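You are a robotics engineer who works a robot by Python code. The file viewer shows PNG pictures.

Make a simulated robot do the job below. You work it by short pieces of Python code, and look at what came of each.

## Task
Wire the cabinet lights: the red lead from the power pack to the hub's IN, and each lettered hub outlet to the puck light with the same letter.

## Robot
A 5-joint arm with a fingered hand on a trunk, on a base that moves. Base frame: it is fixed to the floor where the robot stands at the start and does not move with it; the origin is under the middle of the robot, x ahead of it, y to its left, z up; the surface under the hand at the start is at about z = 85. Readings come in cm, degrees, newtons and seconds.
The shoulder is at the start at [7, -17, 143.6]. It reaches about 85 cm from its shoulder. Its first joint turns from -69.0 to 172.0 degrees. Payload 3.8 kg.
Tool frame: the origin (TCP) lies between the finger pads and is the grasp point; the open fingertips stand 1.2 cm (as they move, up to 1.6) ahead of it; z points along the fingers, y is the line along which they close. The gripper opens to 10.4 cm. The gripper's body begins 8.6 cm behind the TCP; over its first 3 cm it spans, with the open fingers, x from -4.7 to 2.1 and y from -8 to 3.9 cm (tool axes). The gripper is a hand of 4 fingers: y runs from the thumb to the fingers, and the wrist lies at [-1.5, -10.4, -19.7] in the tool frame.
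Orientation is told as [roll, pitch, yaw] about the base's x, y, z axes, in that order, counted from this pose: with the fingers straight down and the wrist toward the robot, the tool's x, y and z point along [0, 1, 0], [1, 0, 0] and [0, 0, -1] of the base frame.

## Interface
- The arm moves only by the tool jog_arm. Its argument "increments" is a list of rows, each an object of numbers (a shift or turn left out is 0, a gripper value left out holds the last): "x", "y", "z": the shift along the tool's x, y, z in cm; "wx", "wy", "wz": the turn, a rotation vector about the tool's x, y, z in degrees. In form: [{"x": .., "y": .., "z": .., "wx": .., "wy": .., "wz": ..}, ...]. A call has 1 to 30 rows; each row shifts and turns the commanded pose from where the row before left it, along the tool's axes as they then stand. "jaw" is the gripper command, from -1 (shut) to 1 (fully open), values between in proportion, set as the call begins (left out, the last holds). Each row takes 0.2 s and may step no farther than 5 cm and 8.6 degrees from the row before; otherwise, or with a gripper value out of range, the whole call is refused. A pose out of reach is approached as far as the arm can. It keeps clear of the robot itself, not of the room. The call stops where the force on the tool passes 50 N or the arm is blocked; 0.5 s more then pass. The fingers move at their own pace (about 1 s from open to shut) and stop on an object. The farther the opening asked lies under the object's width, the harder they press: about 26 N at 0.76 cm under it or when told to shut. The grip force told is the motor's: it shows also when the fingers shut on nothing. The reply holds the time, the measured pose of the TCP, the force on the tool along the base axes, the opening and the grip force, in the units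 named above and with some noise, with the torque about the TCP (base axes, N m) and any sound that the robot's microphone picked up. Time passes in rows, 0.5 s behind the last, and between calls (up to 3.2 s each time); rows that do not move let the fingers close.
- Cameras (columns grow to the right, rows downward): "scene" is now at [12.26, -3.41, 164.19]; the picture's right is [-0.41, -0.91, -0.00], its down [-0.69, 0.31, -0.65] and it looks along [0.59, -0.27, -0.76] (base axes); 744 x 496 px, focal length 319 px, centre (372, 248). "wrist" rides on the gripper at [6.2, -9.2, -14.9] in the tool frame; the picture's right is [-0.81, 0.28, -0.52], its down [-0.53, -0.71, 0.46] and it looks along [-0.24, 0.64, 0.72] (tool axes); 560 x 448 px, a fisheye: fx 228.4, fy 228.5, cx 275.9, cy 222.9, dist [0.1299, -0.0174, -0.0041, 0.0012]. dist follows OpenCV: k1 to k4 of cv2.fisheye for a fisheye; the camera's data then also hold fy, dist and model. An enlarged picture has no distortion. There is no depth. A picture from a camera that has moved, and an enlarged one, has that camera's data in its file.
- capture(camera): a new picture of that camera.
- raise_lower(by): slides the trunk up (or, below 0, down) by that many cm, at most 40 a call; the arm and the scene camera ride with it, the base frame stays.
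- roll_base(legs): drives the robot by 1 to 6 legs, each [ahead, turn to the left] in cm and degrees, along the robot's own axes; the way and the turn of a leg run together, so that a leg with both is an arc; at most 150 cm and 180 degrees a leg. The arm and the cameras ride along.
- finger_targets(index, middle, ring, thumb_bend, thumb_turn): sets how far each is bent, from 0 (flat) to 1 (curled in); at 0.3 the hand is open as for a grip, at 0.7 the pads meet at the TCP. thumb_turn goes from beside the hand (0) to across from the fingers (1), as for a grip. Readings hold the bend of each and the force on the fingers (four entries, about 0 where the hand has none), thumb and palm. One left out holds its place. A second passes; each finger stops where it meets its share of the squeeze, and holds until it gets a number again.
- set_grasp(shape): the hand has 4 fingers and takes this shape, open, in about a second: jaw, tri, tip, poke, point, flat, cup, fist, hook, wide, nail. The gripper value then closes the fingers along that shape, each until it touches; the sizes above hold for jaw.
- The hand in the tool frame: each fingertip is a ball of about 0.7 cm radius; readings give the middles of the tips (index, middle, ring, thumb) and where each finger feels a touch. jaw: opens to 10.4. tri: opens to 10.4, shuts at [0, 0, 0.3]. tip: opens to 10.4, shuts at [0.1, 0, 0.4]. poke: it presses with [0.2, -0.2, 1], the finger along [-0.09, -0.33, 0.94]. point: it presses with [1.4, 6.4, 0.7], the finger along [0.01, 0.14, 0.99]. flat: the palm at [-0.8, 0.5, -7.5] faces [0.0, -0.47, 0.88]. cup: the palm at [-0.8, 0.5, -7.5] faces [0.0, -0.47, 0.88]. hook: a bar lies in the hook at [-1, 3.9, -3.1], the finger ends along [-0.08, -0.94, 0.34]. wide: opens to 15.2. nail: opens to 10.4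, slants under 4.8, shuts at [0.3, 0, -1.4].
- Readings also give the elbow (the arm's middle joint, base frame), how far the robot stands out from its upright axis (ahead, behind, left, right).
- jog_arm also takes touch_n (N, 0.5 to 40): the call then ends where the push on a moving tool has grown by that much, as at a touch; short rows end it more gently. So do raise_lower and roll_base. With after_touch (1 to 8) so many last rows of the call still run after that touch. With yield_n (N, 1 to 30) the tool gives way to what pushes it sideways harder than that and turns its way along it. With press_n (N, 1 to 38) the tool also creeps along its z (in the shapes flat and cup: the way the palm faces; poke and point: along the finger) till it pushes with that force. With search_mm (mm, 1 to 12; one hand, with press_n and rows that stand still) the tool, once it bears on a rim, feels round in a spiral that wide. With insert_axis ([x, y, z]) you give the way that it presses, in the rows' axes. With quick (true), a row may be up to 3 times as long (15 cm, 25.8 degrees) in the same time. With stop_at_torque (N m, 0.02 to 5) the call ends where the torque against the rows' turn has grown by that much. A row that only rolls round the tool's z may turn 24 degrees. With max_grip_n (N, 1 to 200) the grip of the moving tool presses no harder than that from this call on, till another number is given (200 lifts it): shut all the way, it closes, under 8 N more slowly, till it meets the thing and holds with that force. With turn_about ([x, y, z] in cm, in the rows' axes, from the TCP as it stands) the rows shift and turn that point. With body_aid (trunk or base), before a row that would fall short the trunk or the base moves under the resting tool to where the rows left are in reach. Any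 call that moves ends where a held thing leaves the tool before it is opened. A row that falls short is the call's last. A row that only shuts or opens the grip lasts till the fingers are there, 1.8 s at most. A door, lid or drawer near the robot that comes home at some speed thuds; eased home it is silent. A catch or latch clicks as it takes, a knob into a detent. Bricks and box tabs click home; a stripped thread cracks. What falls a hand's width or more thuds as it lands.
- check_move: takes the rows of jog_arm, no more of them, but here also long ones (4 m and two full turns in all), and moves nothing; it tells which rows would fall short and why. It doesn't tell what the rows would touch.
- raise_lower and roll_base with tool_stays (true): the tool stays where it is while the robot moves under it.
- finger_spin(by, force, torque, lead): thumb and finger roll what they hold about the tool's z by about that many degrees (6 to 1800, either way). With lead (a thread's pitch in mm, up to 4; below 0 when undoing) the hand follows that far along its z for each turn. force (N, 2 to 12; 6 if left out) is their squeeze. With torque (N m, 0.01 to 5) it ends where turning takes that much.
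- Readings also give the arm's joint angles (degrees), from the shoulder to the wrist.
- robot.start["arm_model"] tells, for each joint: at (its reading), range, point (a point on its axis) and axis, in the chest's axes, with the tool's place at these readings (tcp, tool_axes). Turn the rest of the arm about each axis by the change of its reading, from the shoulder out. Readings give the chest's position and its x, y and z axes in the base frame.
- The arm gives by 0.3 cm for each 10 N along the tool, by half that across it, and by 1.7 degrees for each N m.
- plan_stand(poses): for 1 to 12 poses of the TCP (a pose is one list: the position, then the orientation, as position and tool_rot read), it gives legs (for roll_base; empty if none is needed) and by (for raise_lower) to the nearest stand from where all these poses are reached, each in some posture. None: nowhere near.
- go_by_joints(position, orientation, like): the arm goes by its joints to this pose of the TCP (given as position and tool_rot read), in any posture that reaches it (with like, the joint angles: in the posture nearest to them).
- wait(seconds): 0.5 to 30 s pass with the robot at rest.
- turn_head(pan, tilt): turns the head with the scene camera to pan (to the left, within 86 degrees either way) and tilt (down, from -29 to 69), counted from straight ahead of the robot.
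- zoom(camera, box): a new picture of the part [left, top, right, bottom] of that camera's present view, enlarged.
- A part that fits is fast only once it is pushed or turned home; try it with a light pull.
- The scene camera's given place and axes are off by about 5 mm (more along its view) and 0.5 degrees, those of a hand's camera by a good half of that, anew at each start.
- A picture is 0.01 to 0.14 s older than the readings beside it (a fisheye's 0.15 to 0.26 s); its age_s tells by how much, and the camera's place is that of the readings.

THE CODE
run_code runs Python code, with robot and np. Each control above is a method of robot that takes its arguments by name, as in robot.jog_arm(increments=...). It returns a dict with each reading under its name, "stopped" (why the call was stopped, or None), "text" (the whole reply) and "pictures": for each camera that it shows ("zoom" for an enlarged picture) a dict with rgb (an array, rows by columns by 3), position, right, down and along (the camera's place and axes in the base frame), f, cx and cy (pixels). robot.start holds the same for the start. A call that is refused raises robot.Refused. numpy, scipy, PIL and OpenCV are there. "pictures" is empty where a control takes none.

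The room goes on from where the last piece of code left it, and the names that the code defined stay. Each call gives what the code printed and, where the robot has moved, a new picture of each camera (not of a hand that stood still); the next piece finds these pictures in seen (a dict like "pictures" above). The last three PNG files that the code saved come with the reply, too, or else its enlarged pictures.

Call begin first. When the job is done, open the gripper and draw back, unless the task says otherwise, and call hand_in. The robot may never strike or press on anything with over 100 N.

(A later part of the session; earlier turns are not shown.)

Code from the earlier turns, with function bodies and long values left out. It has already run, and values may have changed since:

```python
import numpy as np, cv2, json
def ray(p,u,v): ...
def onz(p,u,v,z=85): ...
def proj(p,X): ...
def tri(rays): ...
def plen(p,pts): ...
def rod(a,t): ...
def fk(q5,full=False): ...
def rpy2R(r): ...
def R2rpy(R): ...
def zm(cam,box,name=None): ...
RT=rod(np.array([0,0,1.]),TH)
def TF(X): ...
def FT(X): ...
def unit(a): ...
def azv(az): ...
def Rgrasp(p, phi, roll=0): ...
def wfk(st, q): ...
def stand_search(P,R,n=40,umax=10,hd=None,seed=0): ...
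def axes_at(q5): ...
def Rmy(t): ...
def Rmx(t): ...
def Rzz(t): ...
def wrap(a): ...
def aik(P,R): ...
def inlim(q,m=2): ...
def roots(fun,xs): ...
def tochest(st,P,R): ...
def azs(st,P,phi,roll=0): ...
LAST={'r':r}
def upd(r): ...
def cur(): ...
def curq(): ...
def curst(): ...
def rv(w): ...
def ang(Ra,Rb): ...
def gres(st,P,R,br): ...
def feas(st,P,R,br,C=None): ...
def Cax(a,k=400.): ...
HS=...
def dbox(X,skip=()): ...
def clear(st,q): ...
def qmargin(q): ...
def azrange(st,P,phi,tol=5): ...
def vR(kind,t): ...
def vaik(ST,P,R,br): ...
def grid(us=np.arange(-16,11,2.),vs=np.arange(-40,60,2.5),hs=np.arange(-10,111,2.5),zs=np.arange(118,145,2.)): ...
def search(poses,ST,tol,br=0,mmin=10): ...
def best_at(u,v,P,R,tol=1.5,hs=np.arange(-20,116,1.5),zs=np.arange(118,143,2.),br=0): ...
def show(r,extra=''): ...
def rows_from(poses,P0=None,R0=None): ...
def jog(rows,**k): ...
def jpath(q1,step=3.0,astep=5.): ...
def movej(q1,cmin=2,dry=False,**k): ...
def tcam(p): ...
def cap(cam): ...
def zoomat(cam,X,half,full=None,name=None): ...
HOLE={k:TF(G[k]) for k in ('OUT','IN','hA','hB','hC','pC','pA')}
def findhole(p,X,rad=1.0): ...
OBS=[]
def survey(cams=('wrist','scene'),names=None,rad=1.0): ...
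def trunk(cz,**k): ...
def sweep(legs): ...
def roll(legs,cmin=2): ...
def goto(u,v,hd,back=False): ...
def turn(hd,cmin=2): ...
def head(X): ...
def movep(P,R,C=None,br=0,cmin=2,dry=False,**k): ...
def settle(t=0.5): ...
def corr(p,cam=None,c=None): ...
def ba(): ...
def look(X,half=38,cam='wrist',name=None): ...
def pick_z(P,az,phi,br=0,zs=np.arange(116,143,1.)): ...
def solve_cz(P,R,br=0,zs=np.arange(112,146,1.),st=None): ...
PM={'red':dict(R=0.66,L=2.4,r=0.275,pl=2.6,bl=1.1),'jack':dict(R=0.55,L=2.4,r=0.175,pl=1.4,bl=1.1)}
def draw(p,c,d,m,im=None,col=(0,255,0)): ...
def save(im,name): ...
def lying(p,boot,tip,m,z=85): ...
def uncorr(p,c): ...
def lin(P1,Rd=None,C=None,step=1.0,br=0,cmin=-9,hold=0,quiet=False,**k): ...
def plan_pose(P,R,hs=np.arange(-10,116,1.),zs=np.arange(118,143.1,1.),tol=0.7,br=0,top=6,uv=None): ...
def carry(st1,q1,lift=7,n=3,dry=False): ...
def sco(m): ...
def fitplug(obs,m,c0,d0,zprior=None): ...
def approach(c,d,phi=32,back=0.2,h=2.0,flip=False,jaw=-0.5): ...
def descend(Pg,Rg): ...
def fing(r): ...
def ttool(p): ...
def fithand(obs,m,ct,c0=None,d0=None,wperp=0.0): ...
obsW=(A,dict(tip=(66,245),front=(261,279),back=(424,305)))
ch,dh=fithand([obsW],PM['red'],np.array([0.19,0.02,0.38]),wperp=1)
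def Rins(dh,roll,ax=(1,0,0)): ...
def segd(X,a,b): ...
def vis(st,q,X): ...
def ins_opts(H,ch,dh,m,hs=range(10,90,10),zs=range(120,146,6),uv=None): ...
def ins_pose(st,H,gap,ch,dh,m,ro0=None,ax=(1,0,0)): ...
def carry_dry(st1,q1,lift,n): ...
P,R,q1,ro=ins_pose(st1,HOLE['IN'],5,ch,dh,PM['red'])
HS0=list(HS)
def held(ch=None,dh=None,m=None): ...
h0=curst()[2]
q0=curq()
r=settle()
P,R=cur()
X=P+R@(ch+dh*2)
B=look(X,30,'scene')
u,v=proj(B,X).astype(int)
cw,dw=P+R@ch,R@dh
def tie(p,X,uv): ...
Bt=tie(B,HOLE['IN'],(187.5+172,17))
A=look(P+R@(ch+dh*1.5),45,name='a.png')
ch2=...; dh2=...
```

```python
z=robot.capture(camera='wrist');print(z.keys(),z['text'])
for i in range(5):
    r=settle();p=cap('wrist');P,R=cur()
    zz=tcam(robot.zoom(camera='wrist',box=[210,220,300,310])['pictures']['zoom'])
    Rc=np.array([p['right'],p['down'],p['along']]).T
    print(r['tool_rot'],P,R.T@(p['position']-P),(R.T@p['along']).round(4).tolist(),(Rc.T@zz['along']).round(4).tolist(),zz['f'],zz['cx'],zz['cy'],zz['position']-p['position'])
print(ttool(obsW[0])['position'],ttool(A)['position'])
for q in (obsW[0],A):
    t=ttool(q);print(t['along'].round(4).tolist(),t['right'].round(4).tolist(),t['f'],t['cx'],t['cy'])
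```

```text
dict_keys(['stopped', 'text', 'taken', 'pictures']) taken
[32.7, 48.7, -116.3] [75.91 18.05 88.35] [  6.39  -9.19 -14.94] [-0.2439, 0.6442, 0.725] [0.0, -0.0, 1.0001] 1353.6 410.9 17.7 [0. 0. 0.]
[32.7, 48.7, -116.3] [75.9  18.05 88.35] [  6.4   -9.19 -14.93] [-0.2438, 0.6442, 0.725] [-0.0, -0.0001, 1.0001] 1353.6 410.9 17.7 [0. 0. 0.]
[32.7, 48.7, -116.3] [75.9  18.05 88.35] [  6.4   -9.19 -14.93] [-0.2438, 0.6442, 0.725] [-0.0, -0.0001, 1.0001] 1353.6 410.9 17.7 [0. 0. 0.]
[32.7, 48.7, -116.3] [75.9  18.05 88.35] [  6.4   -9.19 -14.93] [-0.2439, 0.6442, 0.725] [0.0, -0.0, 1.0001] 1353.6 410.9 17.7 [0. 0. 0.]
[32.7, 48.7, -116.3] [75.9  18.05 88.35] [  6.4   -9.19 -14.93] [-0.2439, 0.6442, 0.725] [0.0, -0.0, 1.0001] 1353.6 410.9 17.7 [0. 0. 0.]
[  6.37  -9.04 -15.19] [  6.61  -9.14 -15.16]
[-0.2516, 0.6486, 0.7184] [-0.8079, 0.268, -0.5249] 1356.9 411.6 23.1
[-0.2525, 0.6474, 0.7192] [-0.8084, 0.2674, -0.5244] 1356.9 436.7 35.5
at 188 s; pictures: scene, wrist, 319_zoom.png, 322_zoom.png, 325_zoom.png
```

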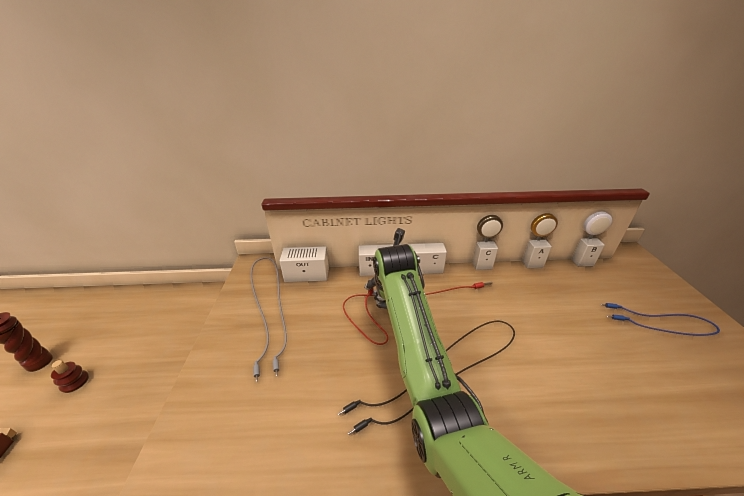

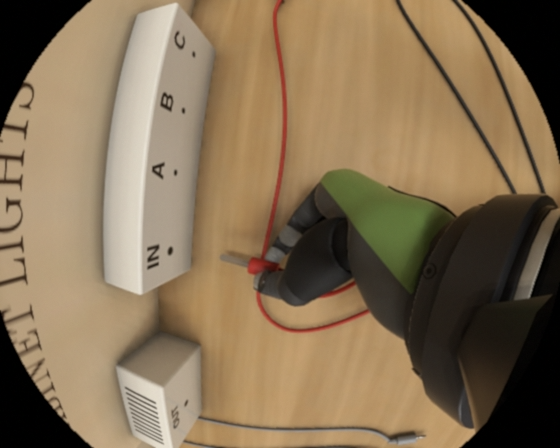

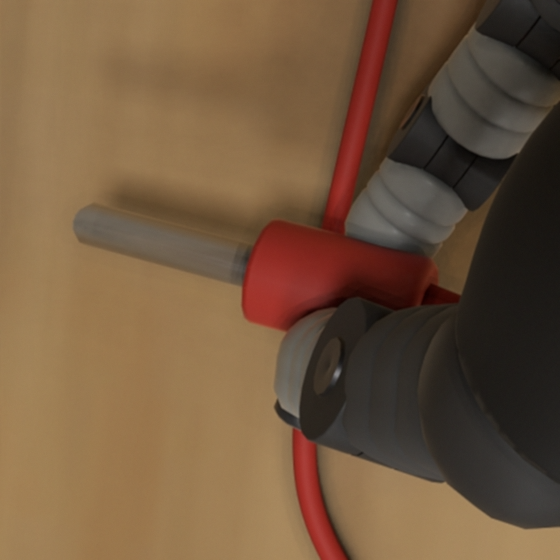

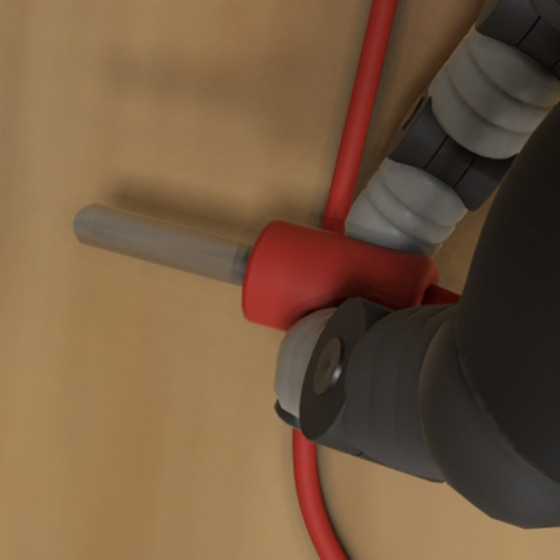

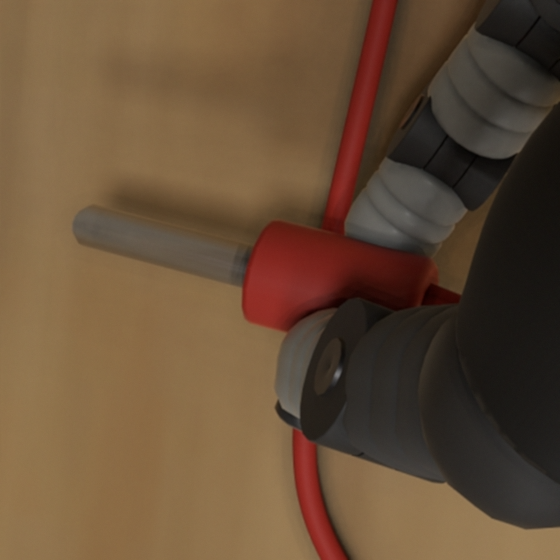

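```python
WO=[o['p'] for o in OBS if o['cam']=='wrist']
CP=np.array([p['tool'][1].T@(p['position']-p['tool'][0]) for p in WO]);CT=np.median(CP,0);print(CP.mean(0),CT,CP.std(0))
CR=np.array([p['tool'][1].T@np.array([p['right'],p['down'],p['along']]).T for p in WO]);print(CR.std(0).max());u_,s_,vt_=np.linalg.svd(CR.mean(0));CRT=u_@vt_
CT=np.array([6.2,-9.17,-14.92])
def camtool(p):
    Rc=np.array([p['right'],p['down'],p['along']]).T;u_,s_,vt_=np.linalg.svd(Rc);R=u_@vt_@CRT.T
    return p['position']-R@CT,R
def curm(): 
    r=LAST['r'];return TF(r['position']),RT.T@rpy2R(r['tool_rot'])
def cur():
    if LAST.get('for') is not LAST['r']:
        LAST['pose']=camtool(cap('wrist'));LAST['for']=LAST['r']
    return LAST['pose'][0].copy(),LAST['pose'][1].copy()
print(cur()[0],curm()[0],ang(cur()[1],curm()[1]))
def pinview(box=(205,220,295,310)):
    p=tcam(robot.zoom(camera='wrist',box=list(box))['pictures']['zoom']);p['tool']=camtool(p);p['cam']='wrist';return corr(p)
ims=[]
for i in range(4):
    r=settle(2.5);fing(r);ims.append(pinview()['rgb'][150:450])
save(np.vstack([np.hstack(ims[:2]),np.hstack(ims[2:])]),'a.png')
```

```text
[  6.22  -9.18 -14.86] [  6.22  -9.17 -14.91] [0.09 0.09 0.11]
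0.0013269344812282806
[76.06 17.96 88.44] [75.9  18.05 88.35] 0.09168113468394382
   tips [0.09, 1.12, 0.37] [0.21, -1.4, 0.21] ff [11.3, 0.0, 0.0, 0.1, 11.1, 0.0] touch [[0.15, 0.67, 0.42], None, None, [0.14, -0.7, 0.34]]
   tips [0.09, 1.12, 0.37] [0.21, -1.4, 0.21] ff [11.2, 0.0, 0.0, 0.1, 11.0, 0.0] touch [[0.18, 0.64, 0.39], None, None, [0.17, -0.72, 0.31]]
   tips [0.09, 1.12, 0.37] [0.21, -1.4, 0.21] ff [11.2, 0.0, 0.0, 0.0, 11.2, 0.1] touch [[0.15, 0.72, 0.42], None, None, [0.21, -0.74, 0.3]]
   tips [0.09, 1.12, 0.37] [0.21, -1.4, 0.21] ff [11.2, 0.1, 0.1, 0.1, 11.1, 0.1] touch [[0.18, 0.59, 0.43], None, None, [0.09, -0.68, 0.29]]
at 198 s; pictures: scene, wrist, a.png
```

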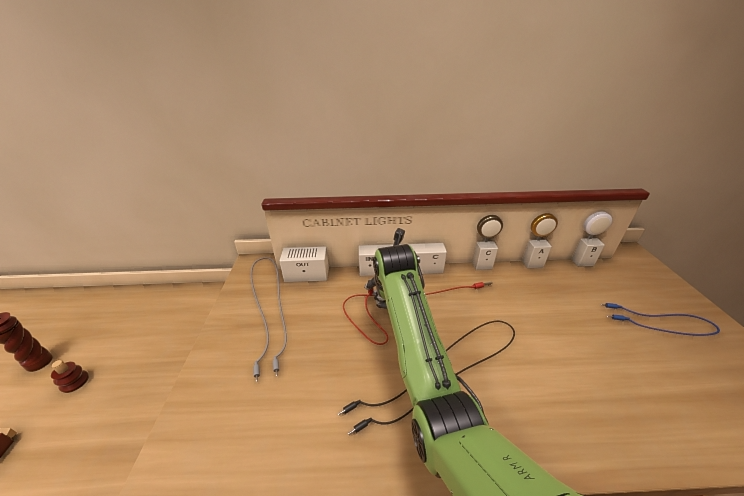

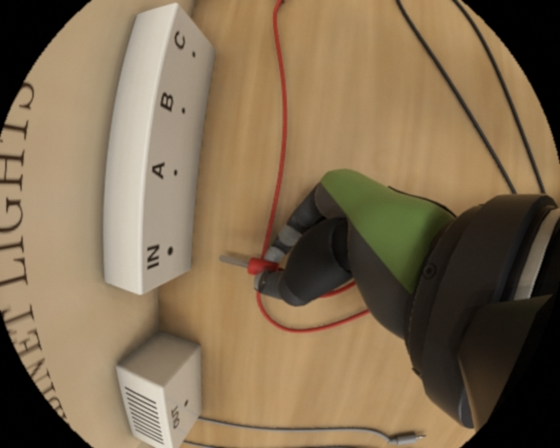

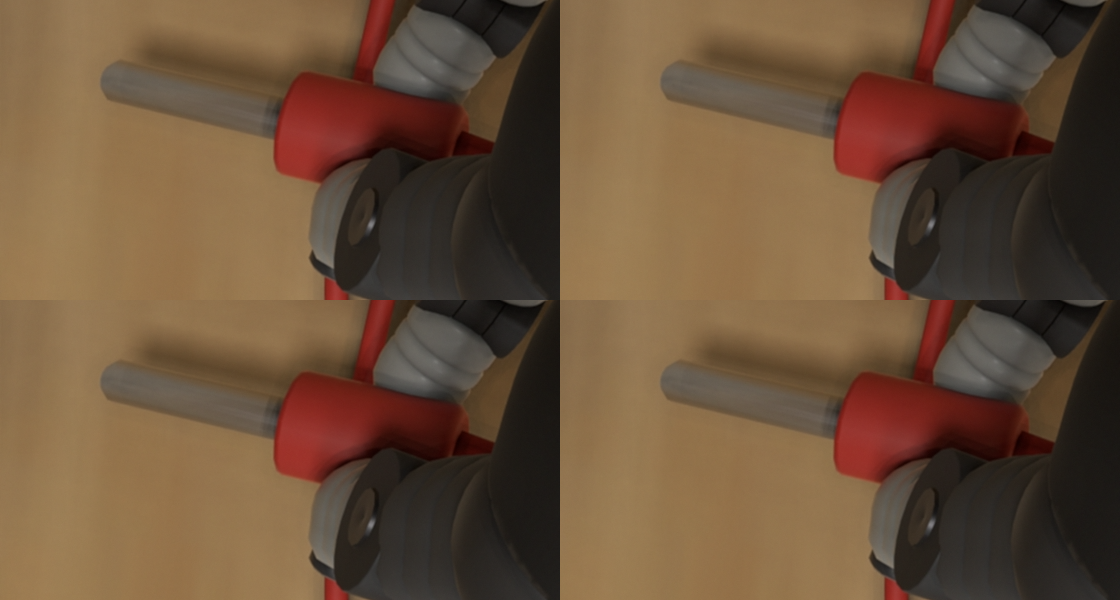

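```python
A=pinview();save(A['rgb'],'a.png')
P,R=cur();X=P+R@(ch+dh*2)
B=look(X+[1,0,0],36,'scene');save(B['rgb'],'b.png')
```

```text
at 198 s; pictures: a.png, b.png
```

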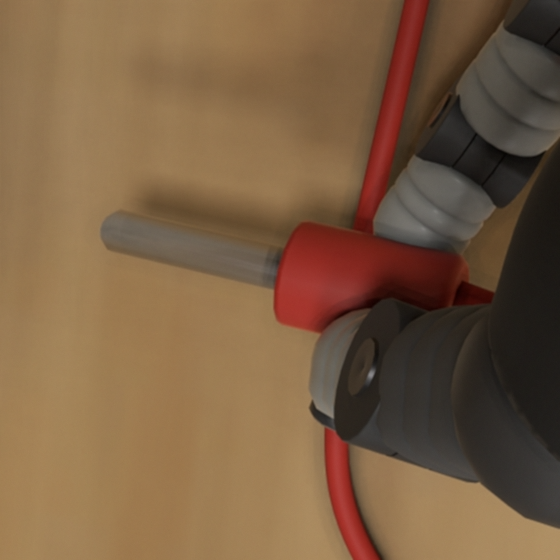

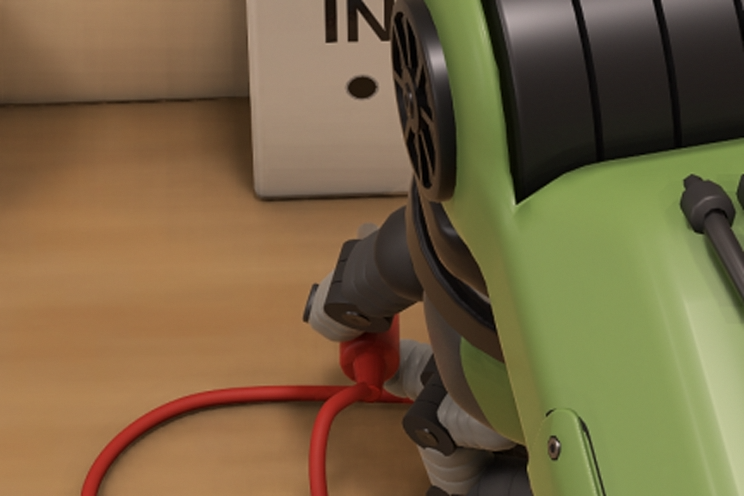

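```python
HOLE['IN']=np.array([85.5,17.97,88.85])
Bt=tie(B,HOLE['IN'],(362,87))
obsW=(A,dict(tip=(104,231),front=(291,270),back=(454,304)))
ch,dh=fithand([obsW,(Bt,dict(tip=(369,229),boot=(370,394),back=(369,358)))],PM['red'],np.array([0.16,0.0,0.37]))
held(ch,dh,PM['red'])
def goins(H,gap,m,step=0.5,ax=(1,0,0),**k):
    P,R,q,ro=ins_pose(curst(),np.array(H,float),gap,ch,dh,m,ax=ax)
    r=lin(P,R,C=Cax(ax,400),step=step,**k)
    P,R=cur();print('   tip',P+R@(ch+dh*(m['L']/2+m['pl'])),'dir',(R@dh).round(3).tolist(),'roll',round(ro,1));return r
r=goins(HOLE['IN'],2.0,PM['red'],touch_n=4)
r=goins(HOLE['IN'],0.6,PM['red'],step=0.3,touch_n=3,hold=2)
A=pinview((190,215,280,305));save(draw(ttool(A),ch,dh,PM['red']),'a.png')
B=look(HOLE['IN']-[2,0,0],36,'scene');save(B['rgb'],'b.png')
```

```text
tie [0.02 0.05 0.03]
in hand c [0.45 0.1  0.68] phi 35.3 side -0.1 rms 0.032
dev 0.1 cl [5.8 1.3] P [78.67 17.95 89.16] F [-0.4 -0.1  0.2] open 0.96 grip 11.6 q [ 46.   1.  66. -84. 125.] stop: None 
   tip [83.5  18.16 88.9 ] dir [1.0, -0.001, -0.0] roll -47.2
dev 0.2 cl [ 7.8 -0. ] P [80.08 17.69 89.11] F [-0.3 -0.2 -0.4] open 0.96 grip 11.3 q [ 48.   2.  60. -81. 125.] stop: None 
   tip [84.67 17.8  88.85] dir [1.0, -0.003, -0.001] roll -47.0
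at 202 s; pictures: scene, wrist, a.png, b.png
```

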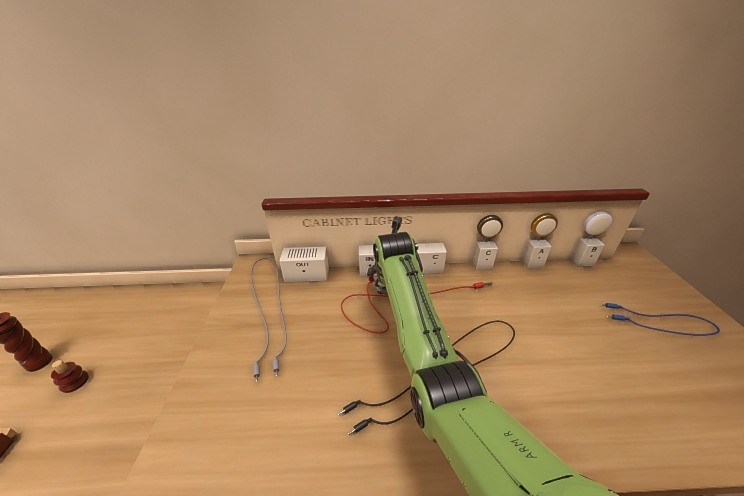

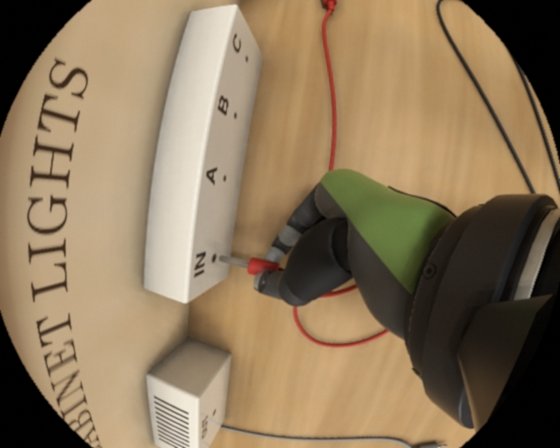

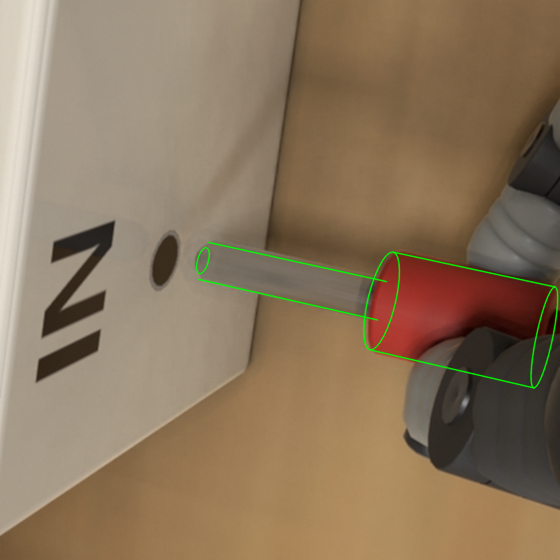

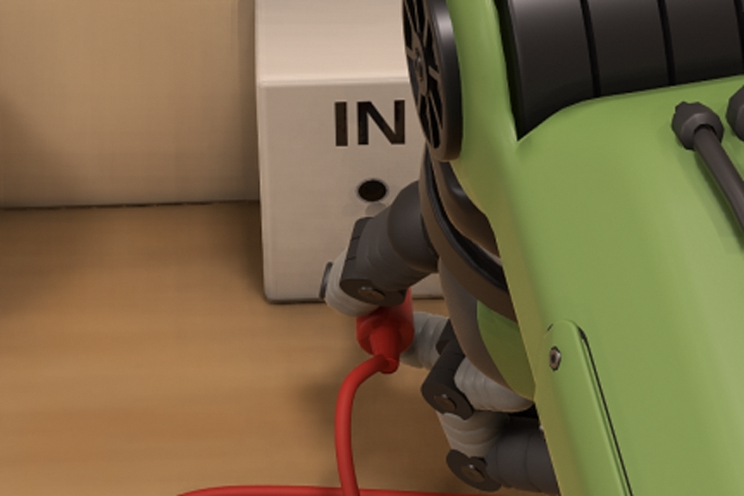

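```python
print(cur()[0],curm()[0],wfk(curst(),curq())[0])
h,e=tri([ray(A,165,261),ray(B,372,190)]);print('hole',h,e)
t,e=tri([ray(A,199,260),ray(B,376,208)]);print('tip',t,e,'tip-hole',t-h)
```

```text
[79.9  17.66 89.13] [80.08 17.69 89.11] [79.94 17.73 89.04]
hole [85.2  17.91 89.02] [0.03831675528440377, 0.03831675528440275]
tip [84.78 17.84 88.76] [0.014455380258720524, 0.014455380258714168] tip-hole [-0.42 -0.06 -0.26]
at 202 s; pictures: none, as the robot has not moved
```

```python
def tipnow(m):
    P,R=cur();return P+R@(ch+dh*(m['L']/2+m['pl']))
def nudge(dv,step=0.1,ax=(1,0,0),**k):
    P,R=cur();r=lin(P+np.array(dv,float),R,C=Cax(ax,400),step=step,**k);print('   moved',cur()[0]-P);return r
r=nudge([0,0.08,0.18],hold=2)
r=nudge([1.0,0,0],step=0.05,touch_n=1.8);fing(r)
A=pinview((190,215,280,305));save(A['rgb'],'a.png')
B=look(HOLE['IN']-[1,0,0],36,'scene');save(B['rgb'],'b.png')
```

```text
dev 0.1 cl [ 8.8 -0. ] P [80.12 17.7  89.25] F [ 0.3  0.2 -0.5] open 0.96 grip 11.3 q [ 49.   2.  60. -81. 125.] stop: None 
   moved [ 0.15 -0.05  0.12]
dev 0.2 cl [ 8.9 -0.3] P [81.01 17.82 89.3 ] F [-0.8  0.6 -0.8] open 1.03 grip 11.9 q [ 51.   2.  56. -79. 125.] stop: None 
   moved [ 0.9   0.14 -0.04]
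   tips [0.09, 1.12, 0.37] [0.09, -1.29, 0.31] ff [11.4, 0.0, 0.1, 0.1, 11.1, 0.1] touch [[0.08, 0.67, 0.43], None, None, [0.05, -0.7, 0.28]]
at 207 s; pictures: scene, wrist, a.png, b.png
```

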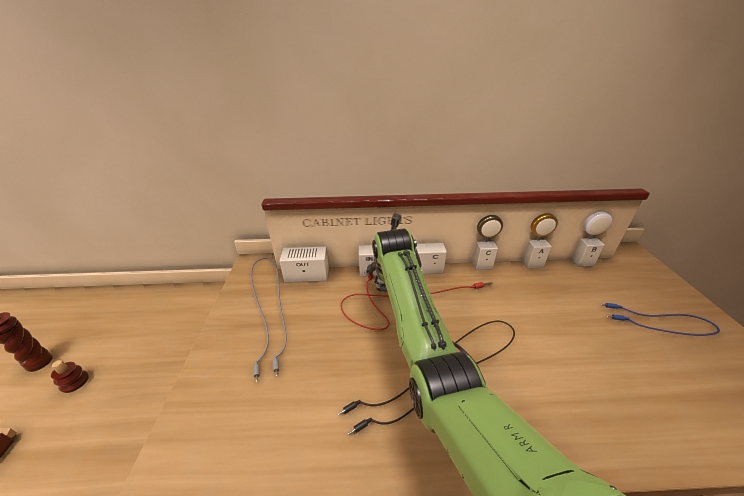

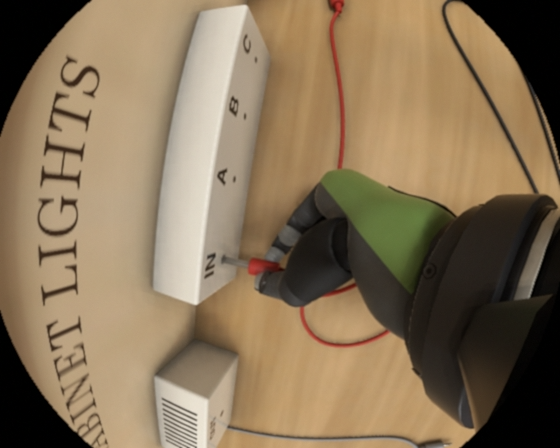

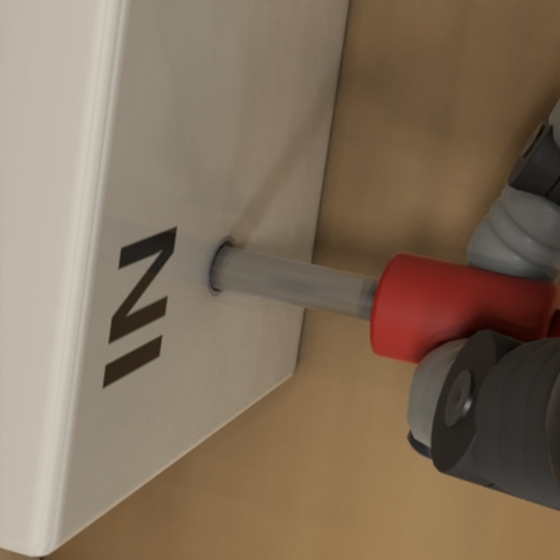

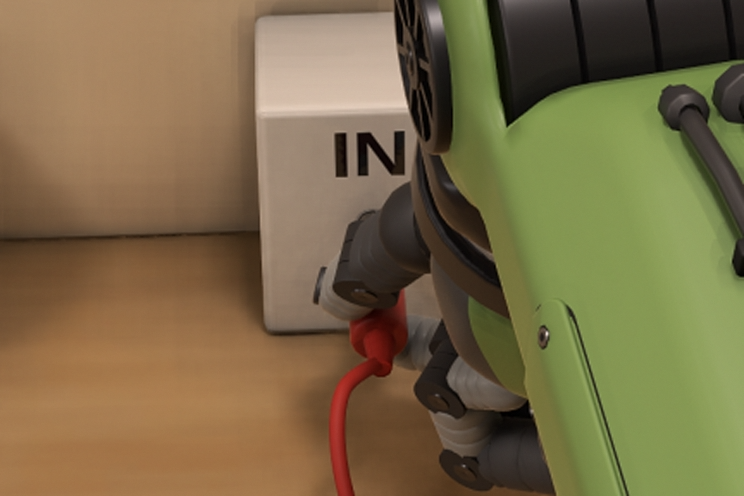

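```python
held()
for i in range(4):
    r=nudge([0.5,0,0],step=0.1,touch_n=5,hold=3);fing(r)
    if r['stopped'] or abs(TF(r['mean force'])).max()>4: break
A=pinview((190,215,280,305));save(A['rgb'],'a.png')
```

```text
dev 0.2 cl [10.1  2.2] P [81.51 17.79 89.27] F [-0.6 -0.2 -0.5] open 1.03 grip 11.7 q [ 52.   2.  54. -78. 124.] stop: None 
   moved [ 0.62 -0.09  0.06]
   tips [0.09, 1.12, 0.37] [0.09, -1.29, 0.31] ff [11.4, 0.0, 0.0, 0.1, 11.1, 0.0] touch [[0.1, 0.69, 0.37], None, None, [0.12, -0.64, 0.28]]
dev 0.5 cl [10.6  2.2] P [82.08 17.75 89.33] F [ 1.8 -1.2  0.8] open 0.85 grip 26.0 q [ 53.   2.  51. -77. 124.] stop: None 
   moved [0.43 0.03 0.12]
   tips [0.05, 1.02, 0.29] [-0.08, -1.23, 0.34] ff [23.0, 0.1, 0.0, 0.0, 21.9, 0.0] touch [[0.11, 0.68, 0.44], None, None, [-0.15, -0.76, 0.37]]
dev 0.0 cl [11.2  2.1] P [82.12 17.77 89.32] F [-1.3 -1.8  3.5] open 0.89 grip 26.2 q [ 54.   2.  50. -76. 124.] stop: stopped in row 5: the force on the tool changed by as much as was asked; the commanded pose now lies on the row's line, as far along as the tool got 
   moved [ 0.14  0.06 -0.08]
   tips [0.05, 1.02, 0.29] [0.08, -1.12, 0.25] ff [24.2, 0.1, 0.1, 0.0, 23.7, 0.0] touch [[0.01, 0.71, 0.37], None, None, [-0.02, -0.68, 0.42]]
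at 212 s; pictures: scene, wrist, a.png
```

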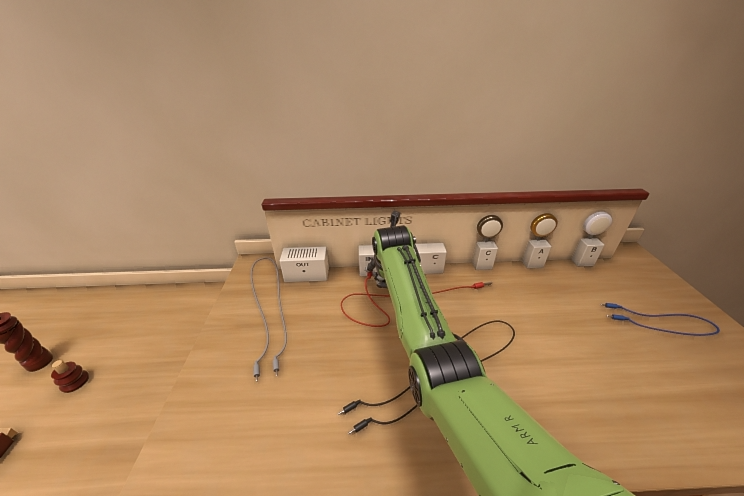

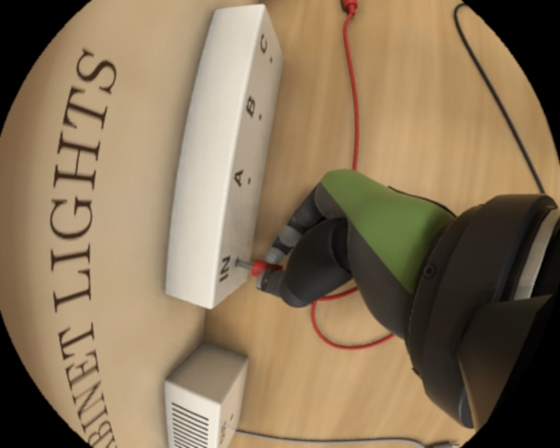

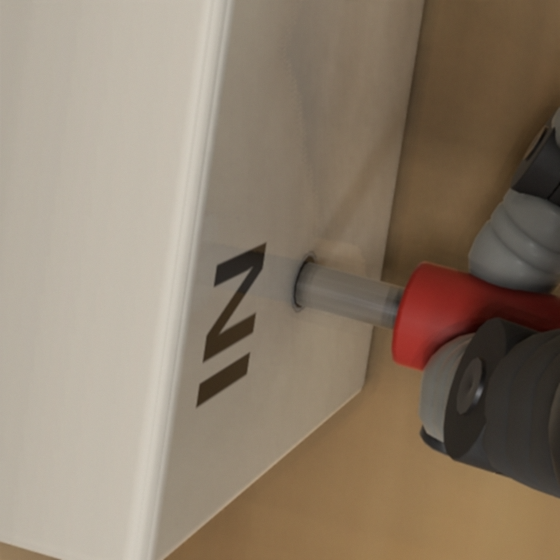

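```python
def force(): 
    r=LAST['r'];return TF(r.get('mean force',r['ft_force']))
def push(n,dx=0.25,fmax=12,g=0.012):
    for i in range(n):
        F=force();lat=np.clip(F[1:]*g,-0.08,0.08)
        P,R=cur();r=lin(P+[dx,lat[0],lat[1]],R,C=Cax([1,0,0],400),step=0.1,hold=3,quiet=True,touch_n=fmax+3)
        F=force();print(i,'P',cur()[0],'F',F.round(1),'grip',r['finger_force'],'open',r['opening'],[l for l in r['text'].split('\n') if 'sound' in l.lower() or 'click' in l.lower()],r['stopped'] and r['stopped'][:40])
        if -F[0]>fmax or np.abs(F[1:]).max()>10 or r['stopped'] or 'click' in r['text']: break
    return r
r=push(5)
A=pinview((200,220,290,310));save(A['rgb'],'a.png')
```

```text
0 P [82.22 17.83 89.38] F [-5.3 -2.2  2.4] grip 25.9 open 0.89 [] None
1 P [82.33 17.79 89.46] F [-8.  -2.8  2.7] grip 26.0 open 0.89 [] None
2 P [82.56 17.77 89.35] F [-7.3 -3.   2.6] grip 25.7 open 0.89 [] None
3 P [82.86 17.68 89.46] F [-9.7 -3.1  2.4] grip 25.5 open 0.89 [] None
4 P [83.01 17.79 89.48] F [-12.4  -2.7   2.4] grip 25.7 open 0.89 [] None
at 219 s; pictures: scene, wrist, a.png
```

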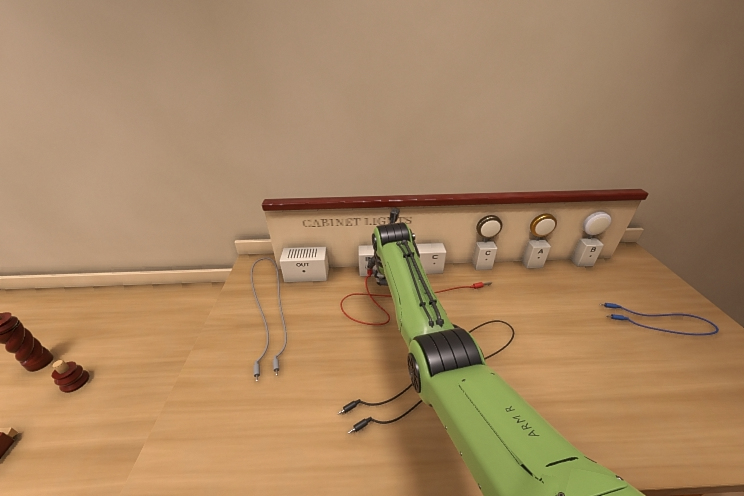

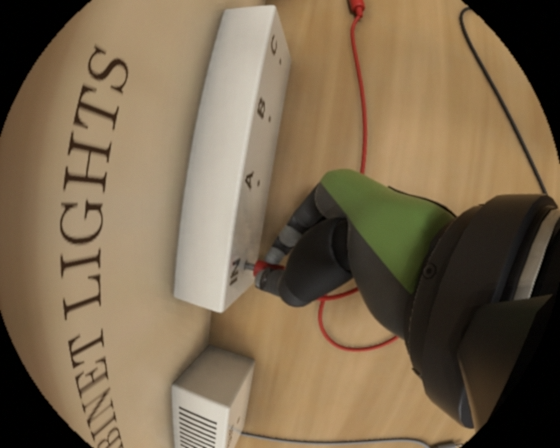

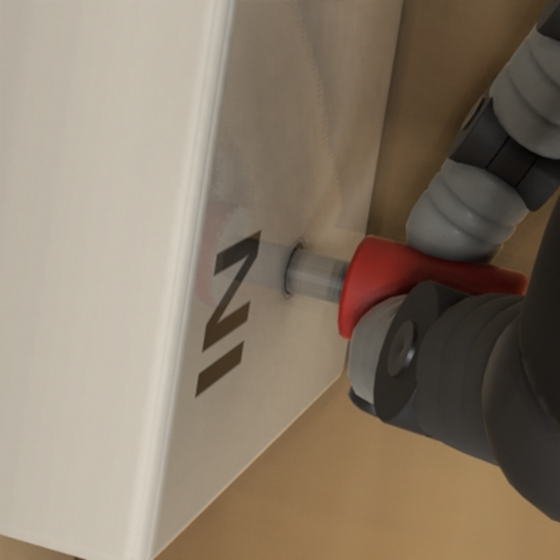

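```python
ims=[]
for j in range(2):
    r=push(2,dx=0.22,fmax=22,g=0.02);fing(r);ims.append(pinview((220,230,290,300))['rgb'])
save(np.hstack(ims),'a.png');print(r['text'])
```

```text
0 P [83.38 16.78 88.63] F [ 0.8 -6.3 -1.9] grip 26.0 open 0.75 [] stopped in row 3: the held thing left th
   tips [0.32, -0.11, -0.06] [1.25, 0.95, -0.6] ff [0.0, 0.1, 0.0, 0.1, 0.0, 0.0] touch None
0 P [83.55 16.99 88.75] F [ 0.2 -2.3 -0.3] grip 24.6 open 0.0 [] None
1 P [83.62 17.09 88.79] F [-2.7 -2.6 -1.7] grip 26.1 open 0.0 [] None
   tips [0.2, 0.29, 0.41] [1.17, 0.51, 0.02] ff [0.0, 0.0, 0.0, 0.0, 0.0, 0.0] touch None
t: 223.8
position: [83.77, -15.89, 88.74]
tool_rot: [34.3, 46.3, -113.6]
ft_force: [-2.7, -1.0, -2.3]
mean force: [-3.48, -1.43, -1.7]
torque: [-0.02, 0.0, -0.01]
opening: 0.0
finger_force: 26.1
shape: tip
bend: [0.71, 1.0, 1.0, 0.72, 0.98]
finger forces: [0.0, 0.0, 0.0, 0.0, 0.0, 0.0]
fingertips: [[0.2, 0.29, 0.41], [-0.95, -0.17, -5.85], [-2.48, -0.39, -6.51], [1.17, 0.51, 0.02]]
joint angles: [58.1, 2.4, 0.0, 40.7, 0.0, -71.9, 123.8]
elbow: [43.16, -8.22, 105.99]
joints allow a turn about the tool's z of: [0.0, 0.0]
trunk travel left (down, up): [-66.3, 27.7]
robot x, y, heading: [10.24, 17.21, -11.0]
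stands out: [80.8, 27.2, 30.9, 30.9]
chest position: [10.08, 17.24, 121.13]
chest axes: [[0.9808, -0.1948, 0.0001], [0.1948, 0.9808, 0.0006], [-0.0002, -0.0005, 1.0]]
head pan, tilt: [-13.6, 35.4]
at 224 s; pictures: scene, wrist, a.png
```

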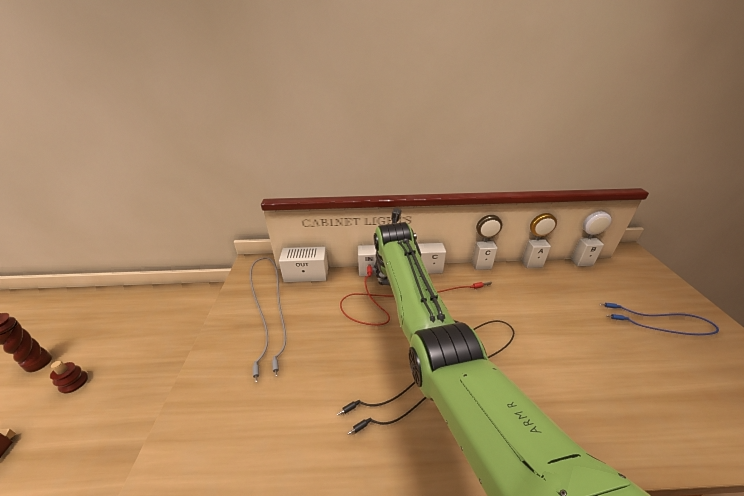

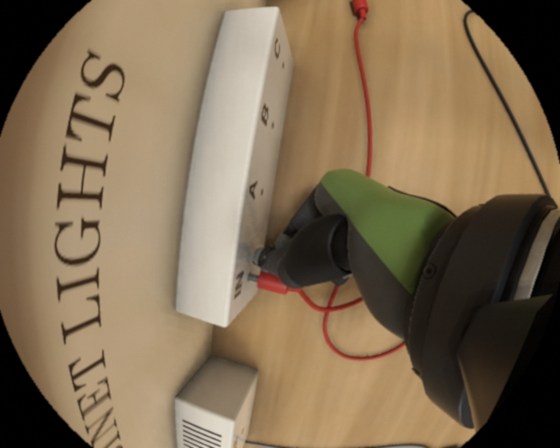

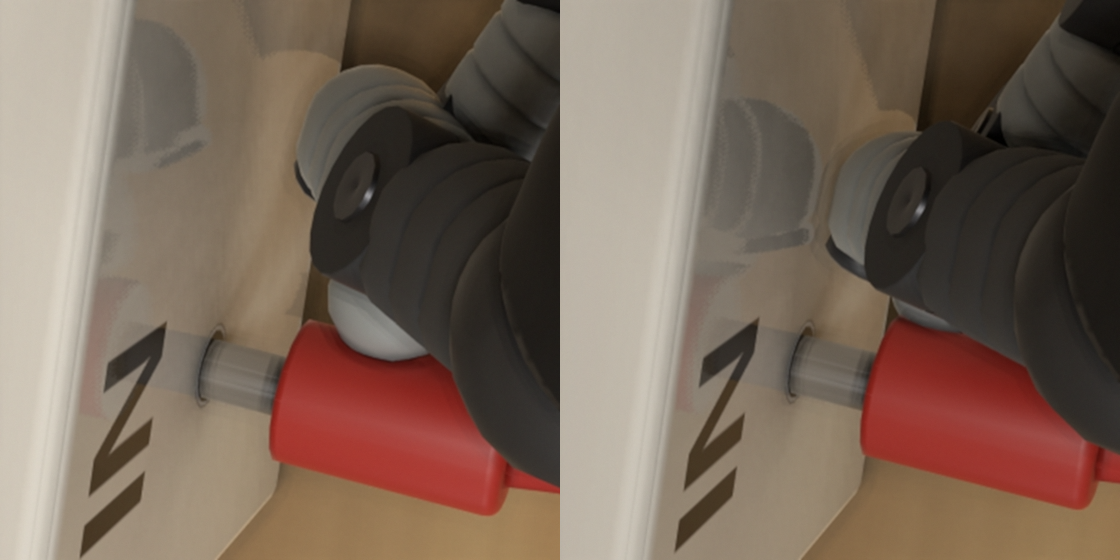

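```python
P,R=cur();print(R[:,2])
r=lin(P-R[:,2]*3,R,C=Cax([1,0,0],100),step=0.3,hold=2)
r=jog([{}]*6,jaw=-0.45);show(r);fing(r)
r=settle()
A=look([83.3,17.9,88.9],45,name='a.png');B=look([83.3,17.9,88.9],36,'scene',name='b.png')
```

```text
[ 0.58  0.58 -0.57]
dev 1.2 cl [11.3  2. ] P [82.01 15.29 90.55] F [-0.3 -0.1  0.1] open 0.0 grip 26.0 q [ 54.   4.  53. -80. 123.] stop: None 
 P [82.01 15.31 90.56] F [-0.2 -0.   0. ] open 3.04 grip 0.0 q [ 54.   4.  53. -80. 123.] stop: None 
   tips [0.04, 2.12, 0.3] [-0.01, -2.21, 0.23] ff [0.0, 0.0, 0.0, 0.0, 0.0, 0.0] touch None
at 229 s; pictures: scene, wrist, a.png, b.png
```

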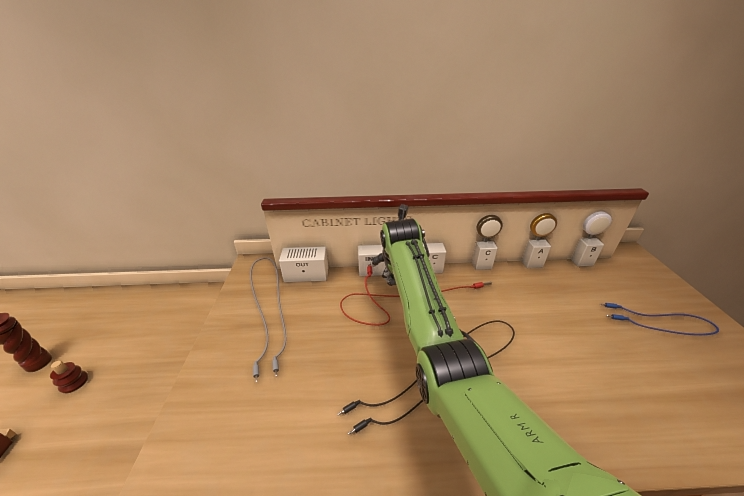

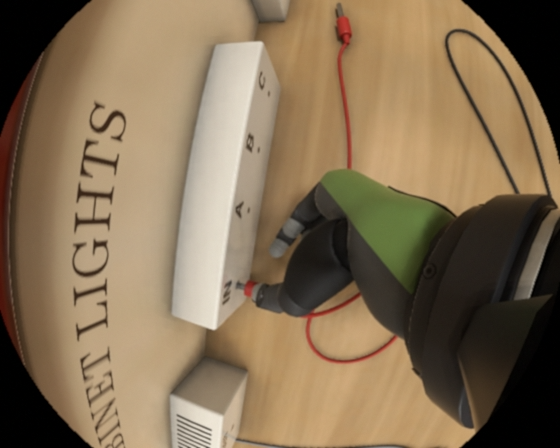

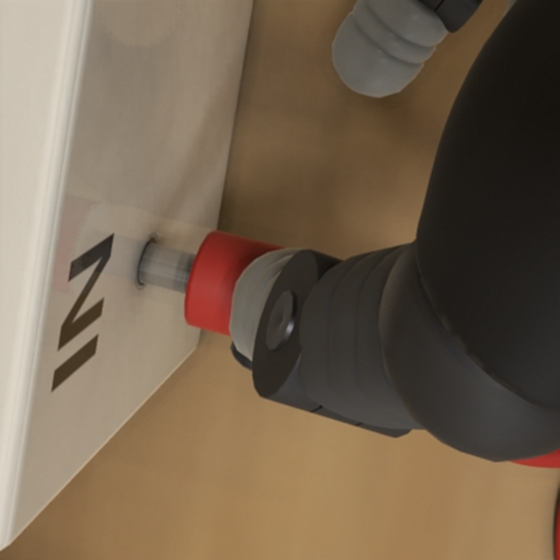

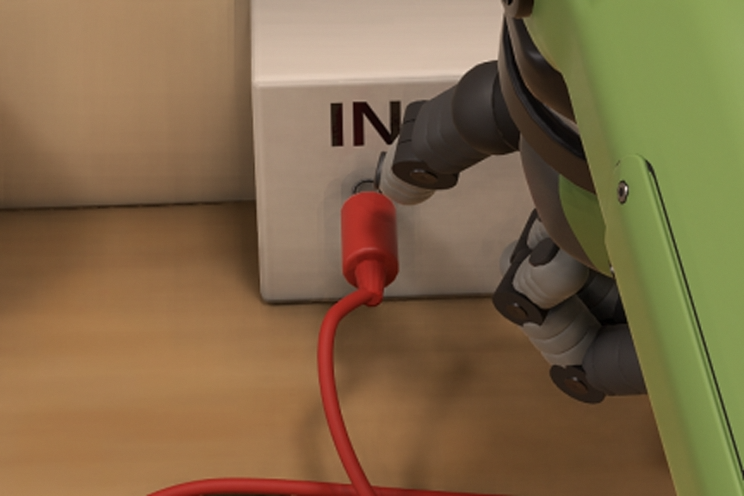

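```python
h,e=tri([ray(A,148,262),ray(B,367,190)]);print('hole',h,e)
def cur3():
    P,R=cur();return (P+curm()[0])/2,R
def pinch_pose(X,phi=35,ax=(1,0,0),st=None):
    st=curst() if st is None else st
    def fun0(ro):
        R=Rgrasp(ax,phi,ro);return np.array(X)-R@np.array([0.1,0,0.35]),R
    o=[o for o in roots(lambda ro:tochest(st,*fun0(ro)),np.arange(-75,40,5.)) if o[2]==0]
    return (*fun0(o[0][0]),o[0][1],o[0][0])
X=np.array([82.75,17.93+0.07,88.95-0.07])
P,R,q,ro=pinch_pose(X);print(P,ro)
r=lin(P-R[:,2]*0.0-np.array([0,0.7,-0.7])*1.2,R,C=Cax([1,0,0],100),step=0.3,touch_n=3)
r=lin(P,R,C=Cax([1,0,0],100),step=0.2,touch_n=3,hold=2)
P,R=cur3();print(P+R@[0.1,0,0.35])
A=pinview((215,225,305,315));save(A['rgb'],'a.png');B=look([83.3,17.9,88.9],36,'scene',name='b.png')
```

```text
hole [85.37 17.99 88.98] [0.03987830680498726, 0.03987830680498805]
[82.47 17.83 89.04] -46.579879316599175
dev 0.9 cl [11.6  2.7] P [82.4  16.85 89.64] F [-0.1 -0.1  0.2] open 3.04 grip 0.2 q [ 54.   2.  50. -77. 123.] stop: None 
dev 0.2 cl [11.8  2.1] P [82.44 17.81 89.15] F [-0.3  0.4  0.2] open 3.04 grip 0.0 q [ 54.   2.  48. -75. 124.] stop: None 
[82.76 18.03 89.  ]
at 233 s; pictures: scene, wrist, a.png, b.png
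```

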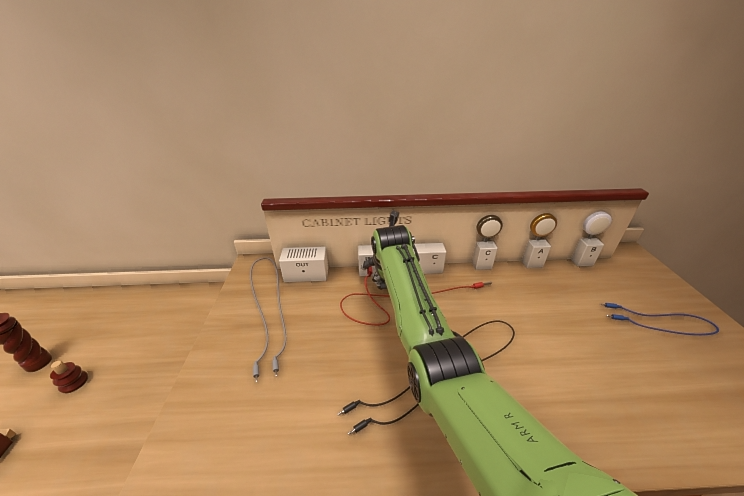

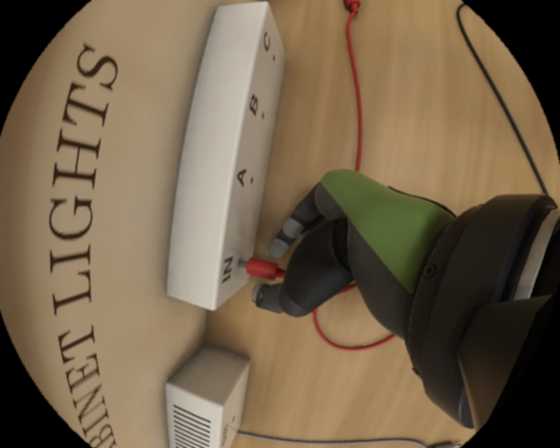

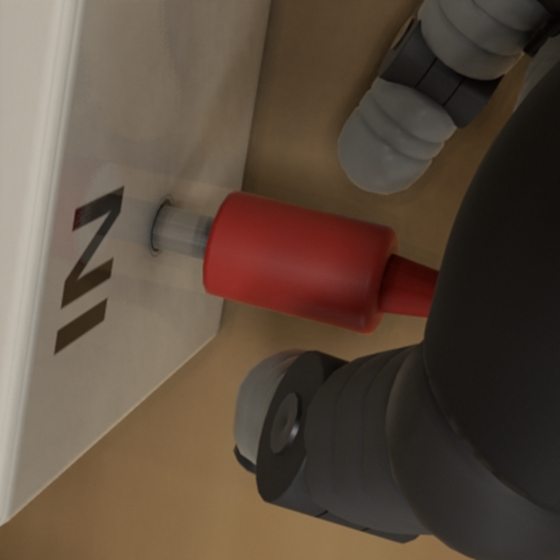

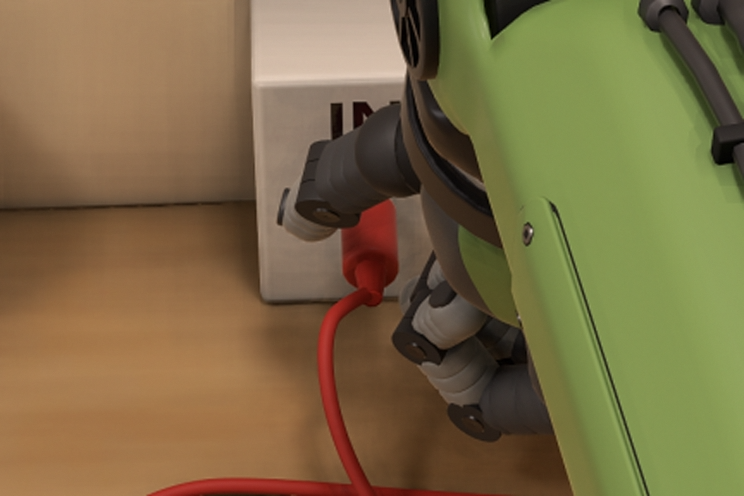

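```python
r=jog([{}]*8,jaw=-1,max_grip_n=22);show(r);fing(r)
r=jog([{}]*4);show(r);fing(r)
A=pinview((215,225,305,315));save(A['rgb'],'a.png')
```

```text
P [82.45 17.8  89.12] F [-0.3 -0.1  0.1] open 0.88 grip 21.9 q [ 55.   2.  48. -75. 124.] stop: None 
   tips [0.05, 1.05, 0.31] [0.03, -1.16, 0.18] ff [20.4, 0.0, 0.1, 0.0, 20.3, 0.0] touch [[0.06, 0.71, 0.31], None, None, [-0.04, -0.78, 0.23]]
 P [82.45 17.8  89.12] F [-0.1  0.5 -0.1] open 0.88 grip 22.4 q [ 55.   2.  48. -75. 124.] stop: None 
   tips [0.05, 1.05, 0.31] [0.03, -1.16, 0.18] ff [20.2, 0.0, 0.0, 0.0, 20.2, 0.0] touch [[0.15, 0.73, 0.25], None, None, [0.05, -0.87, 0.19]]
at 237 s; pictures: scene, wrist, a.png
```

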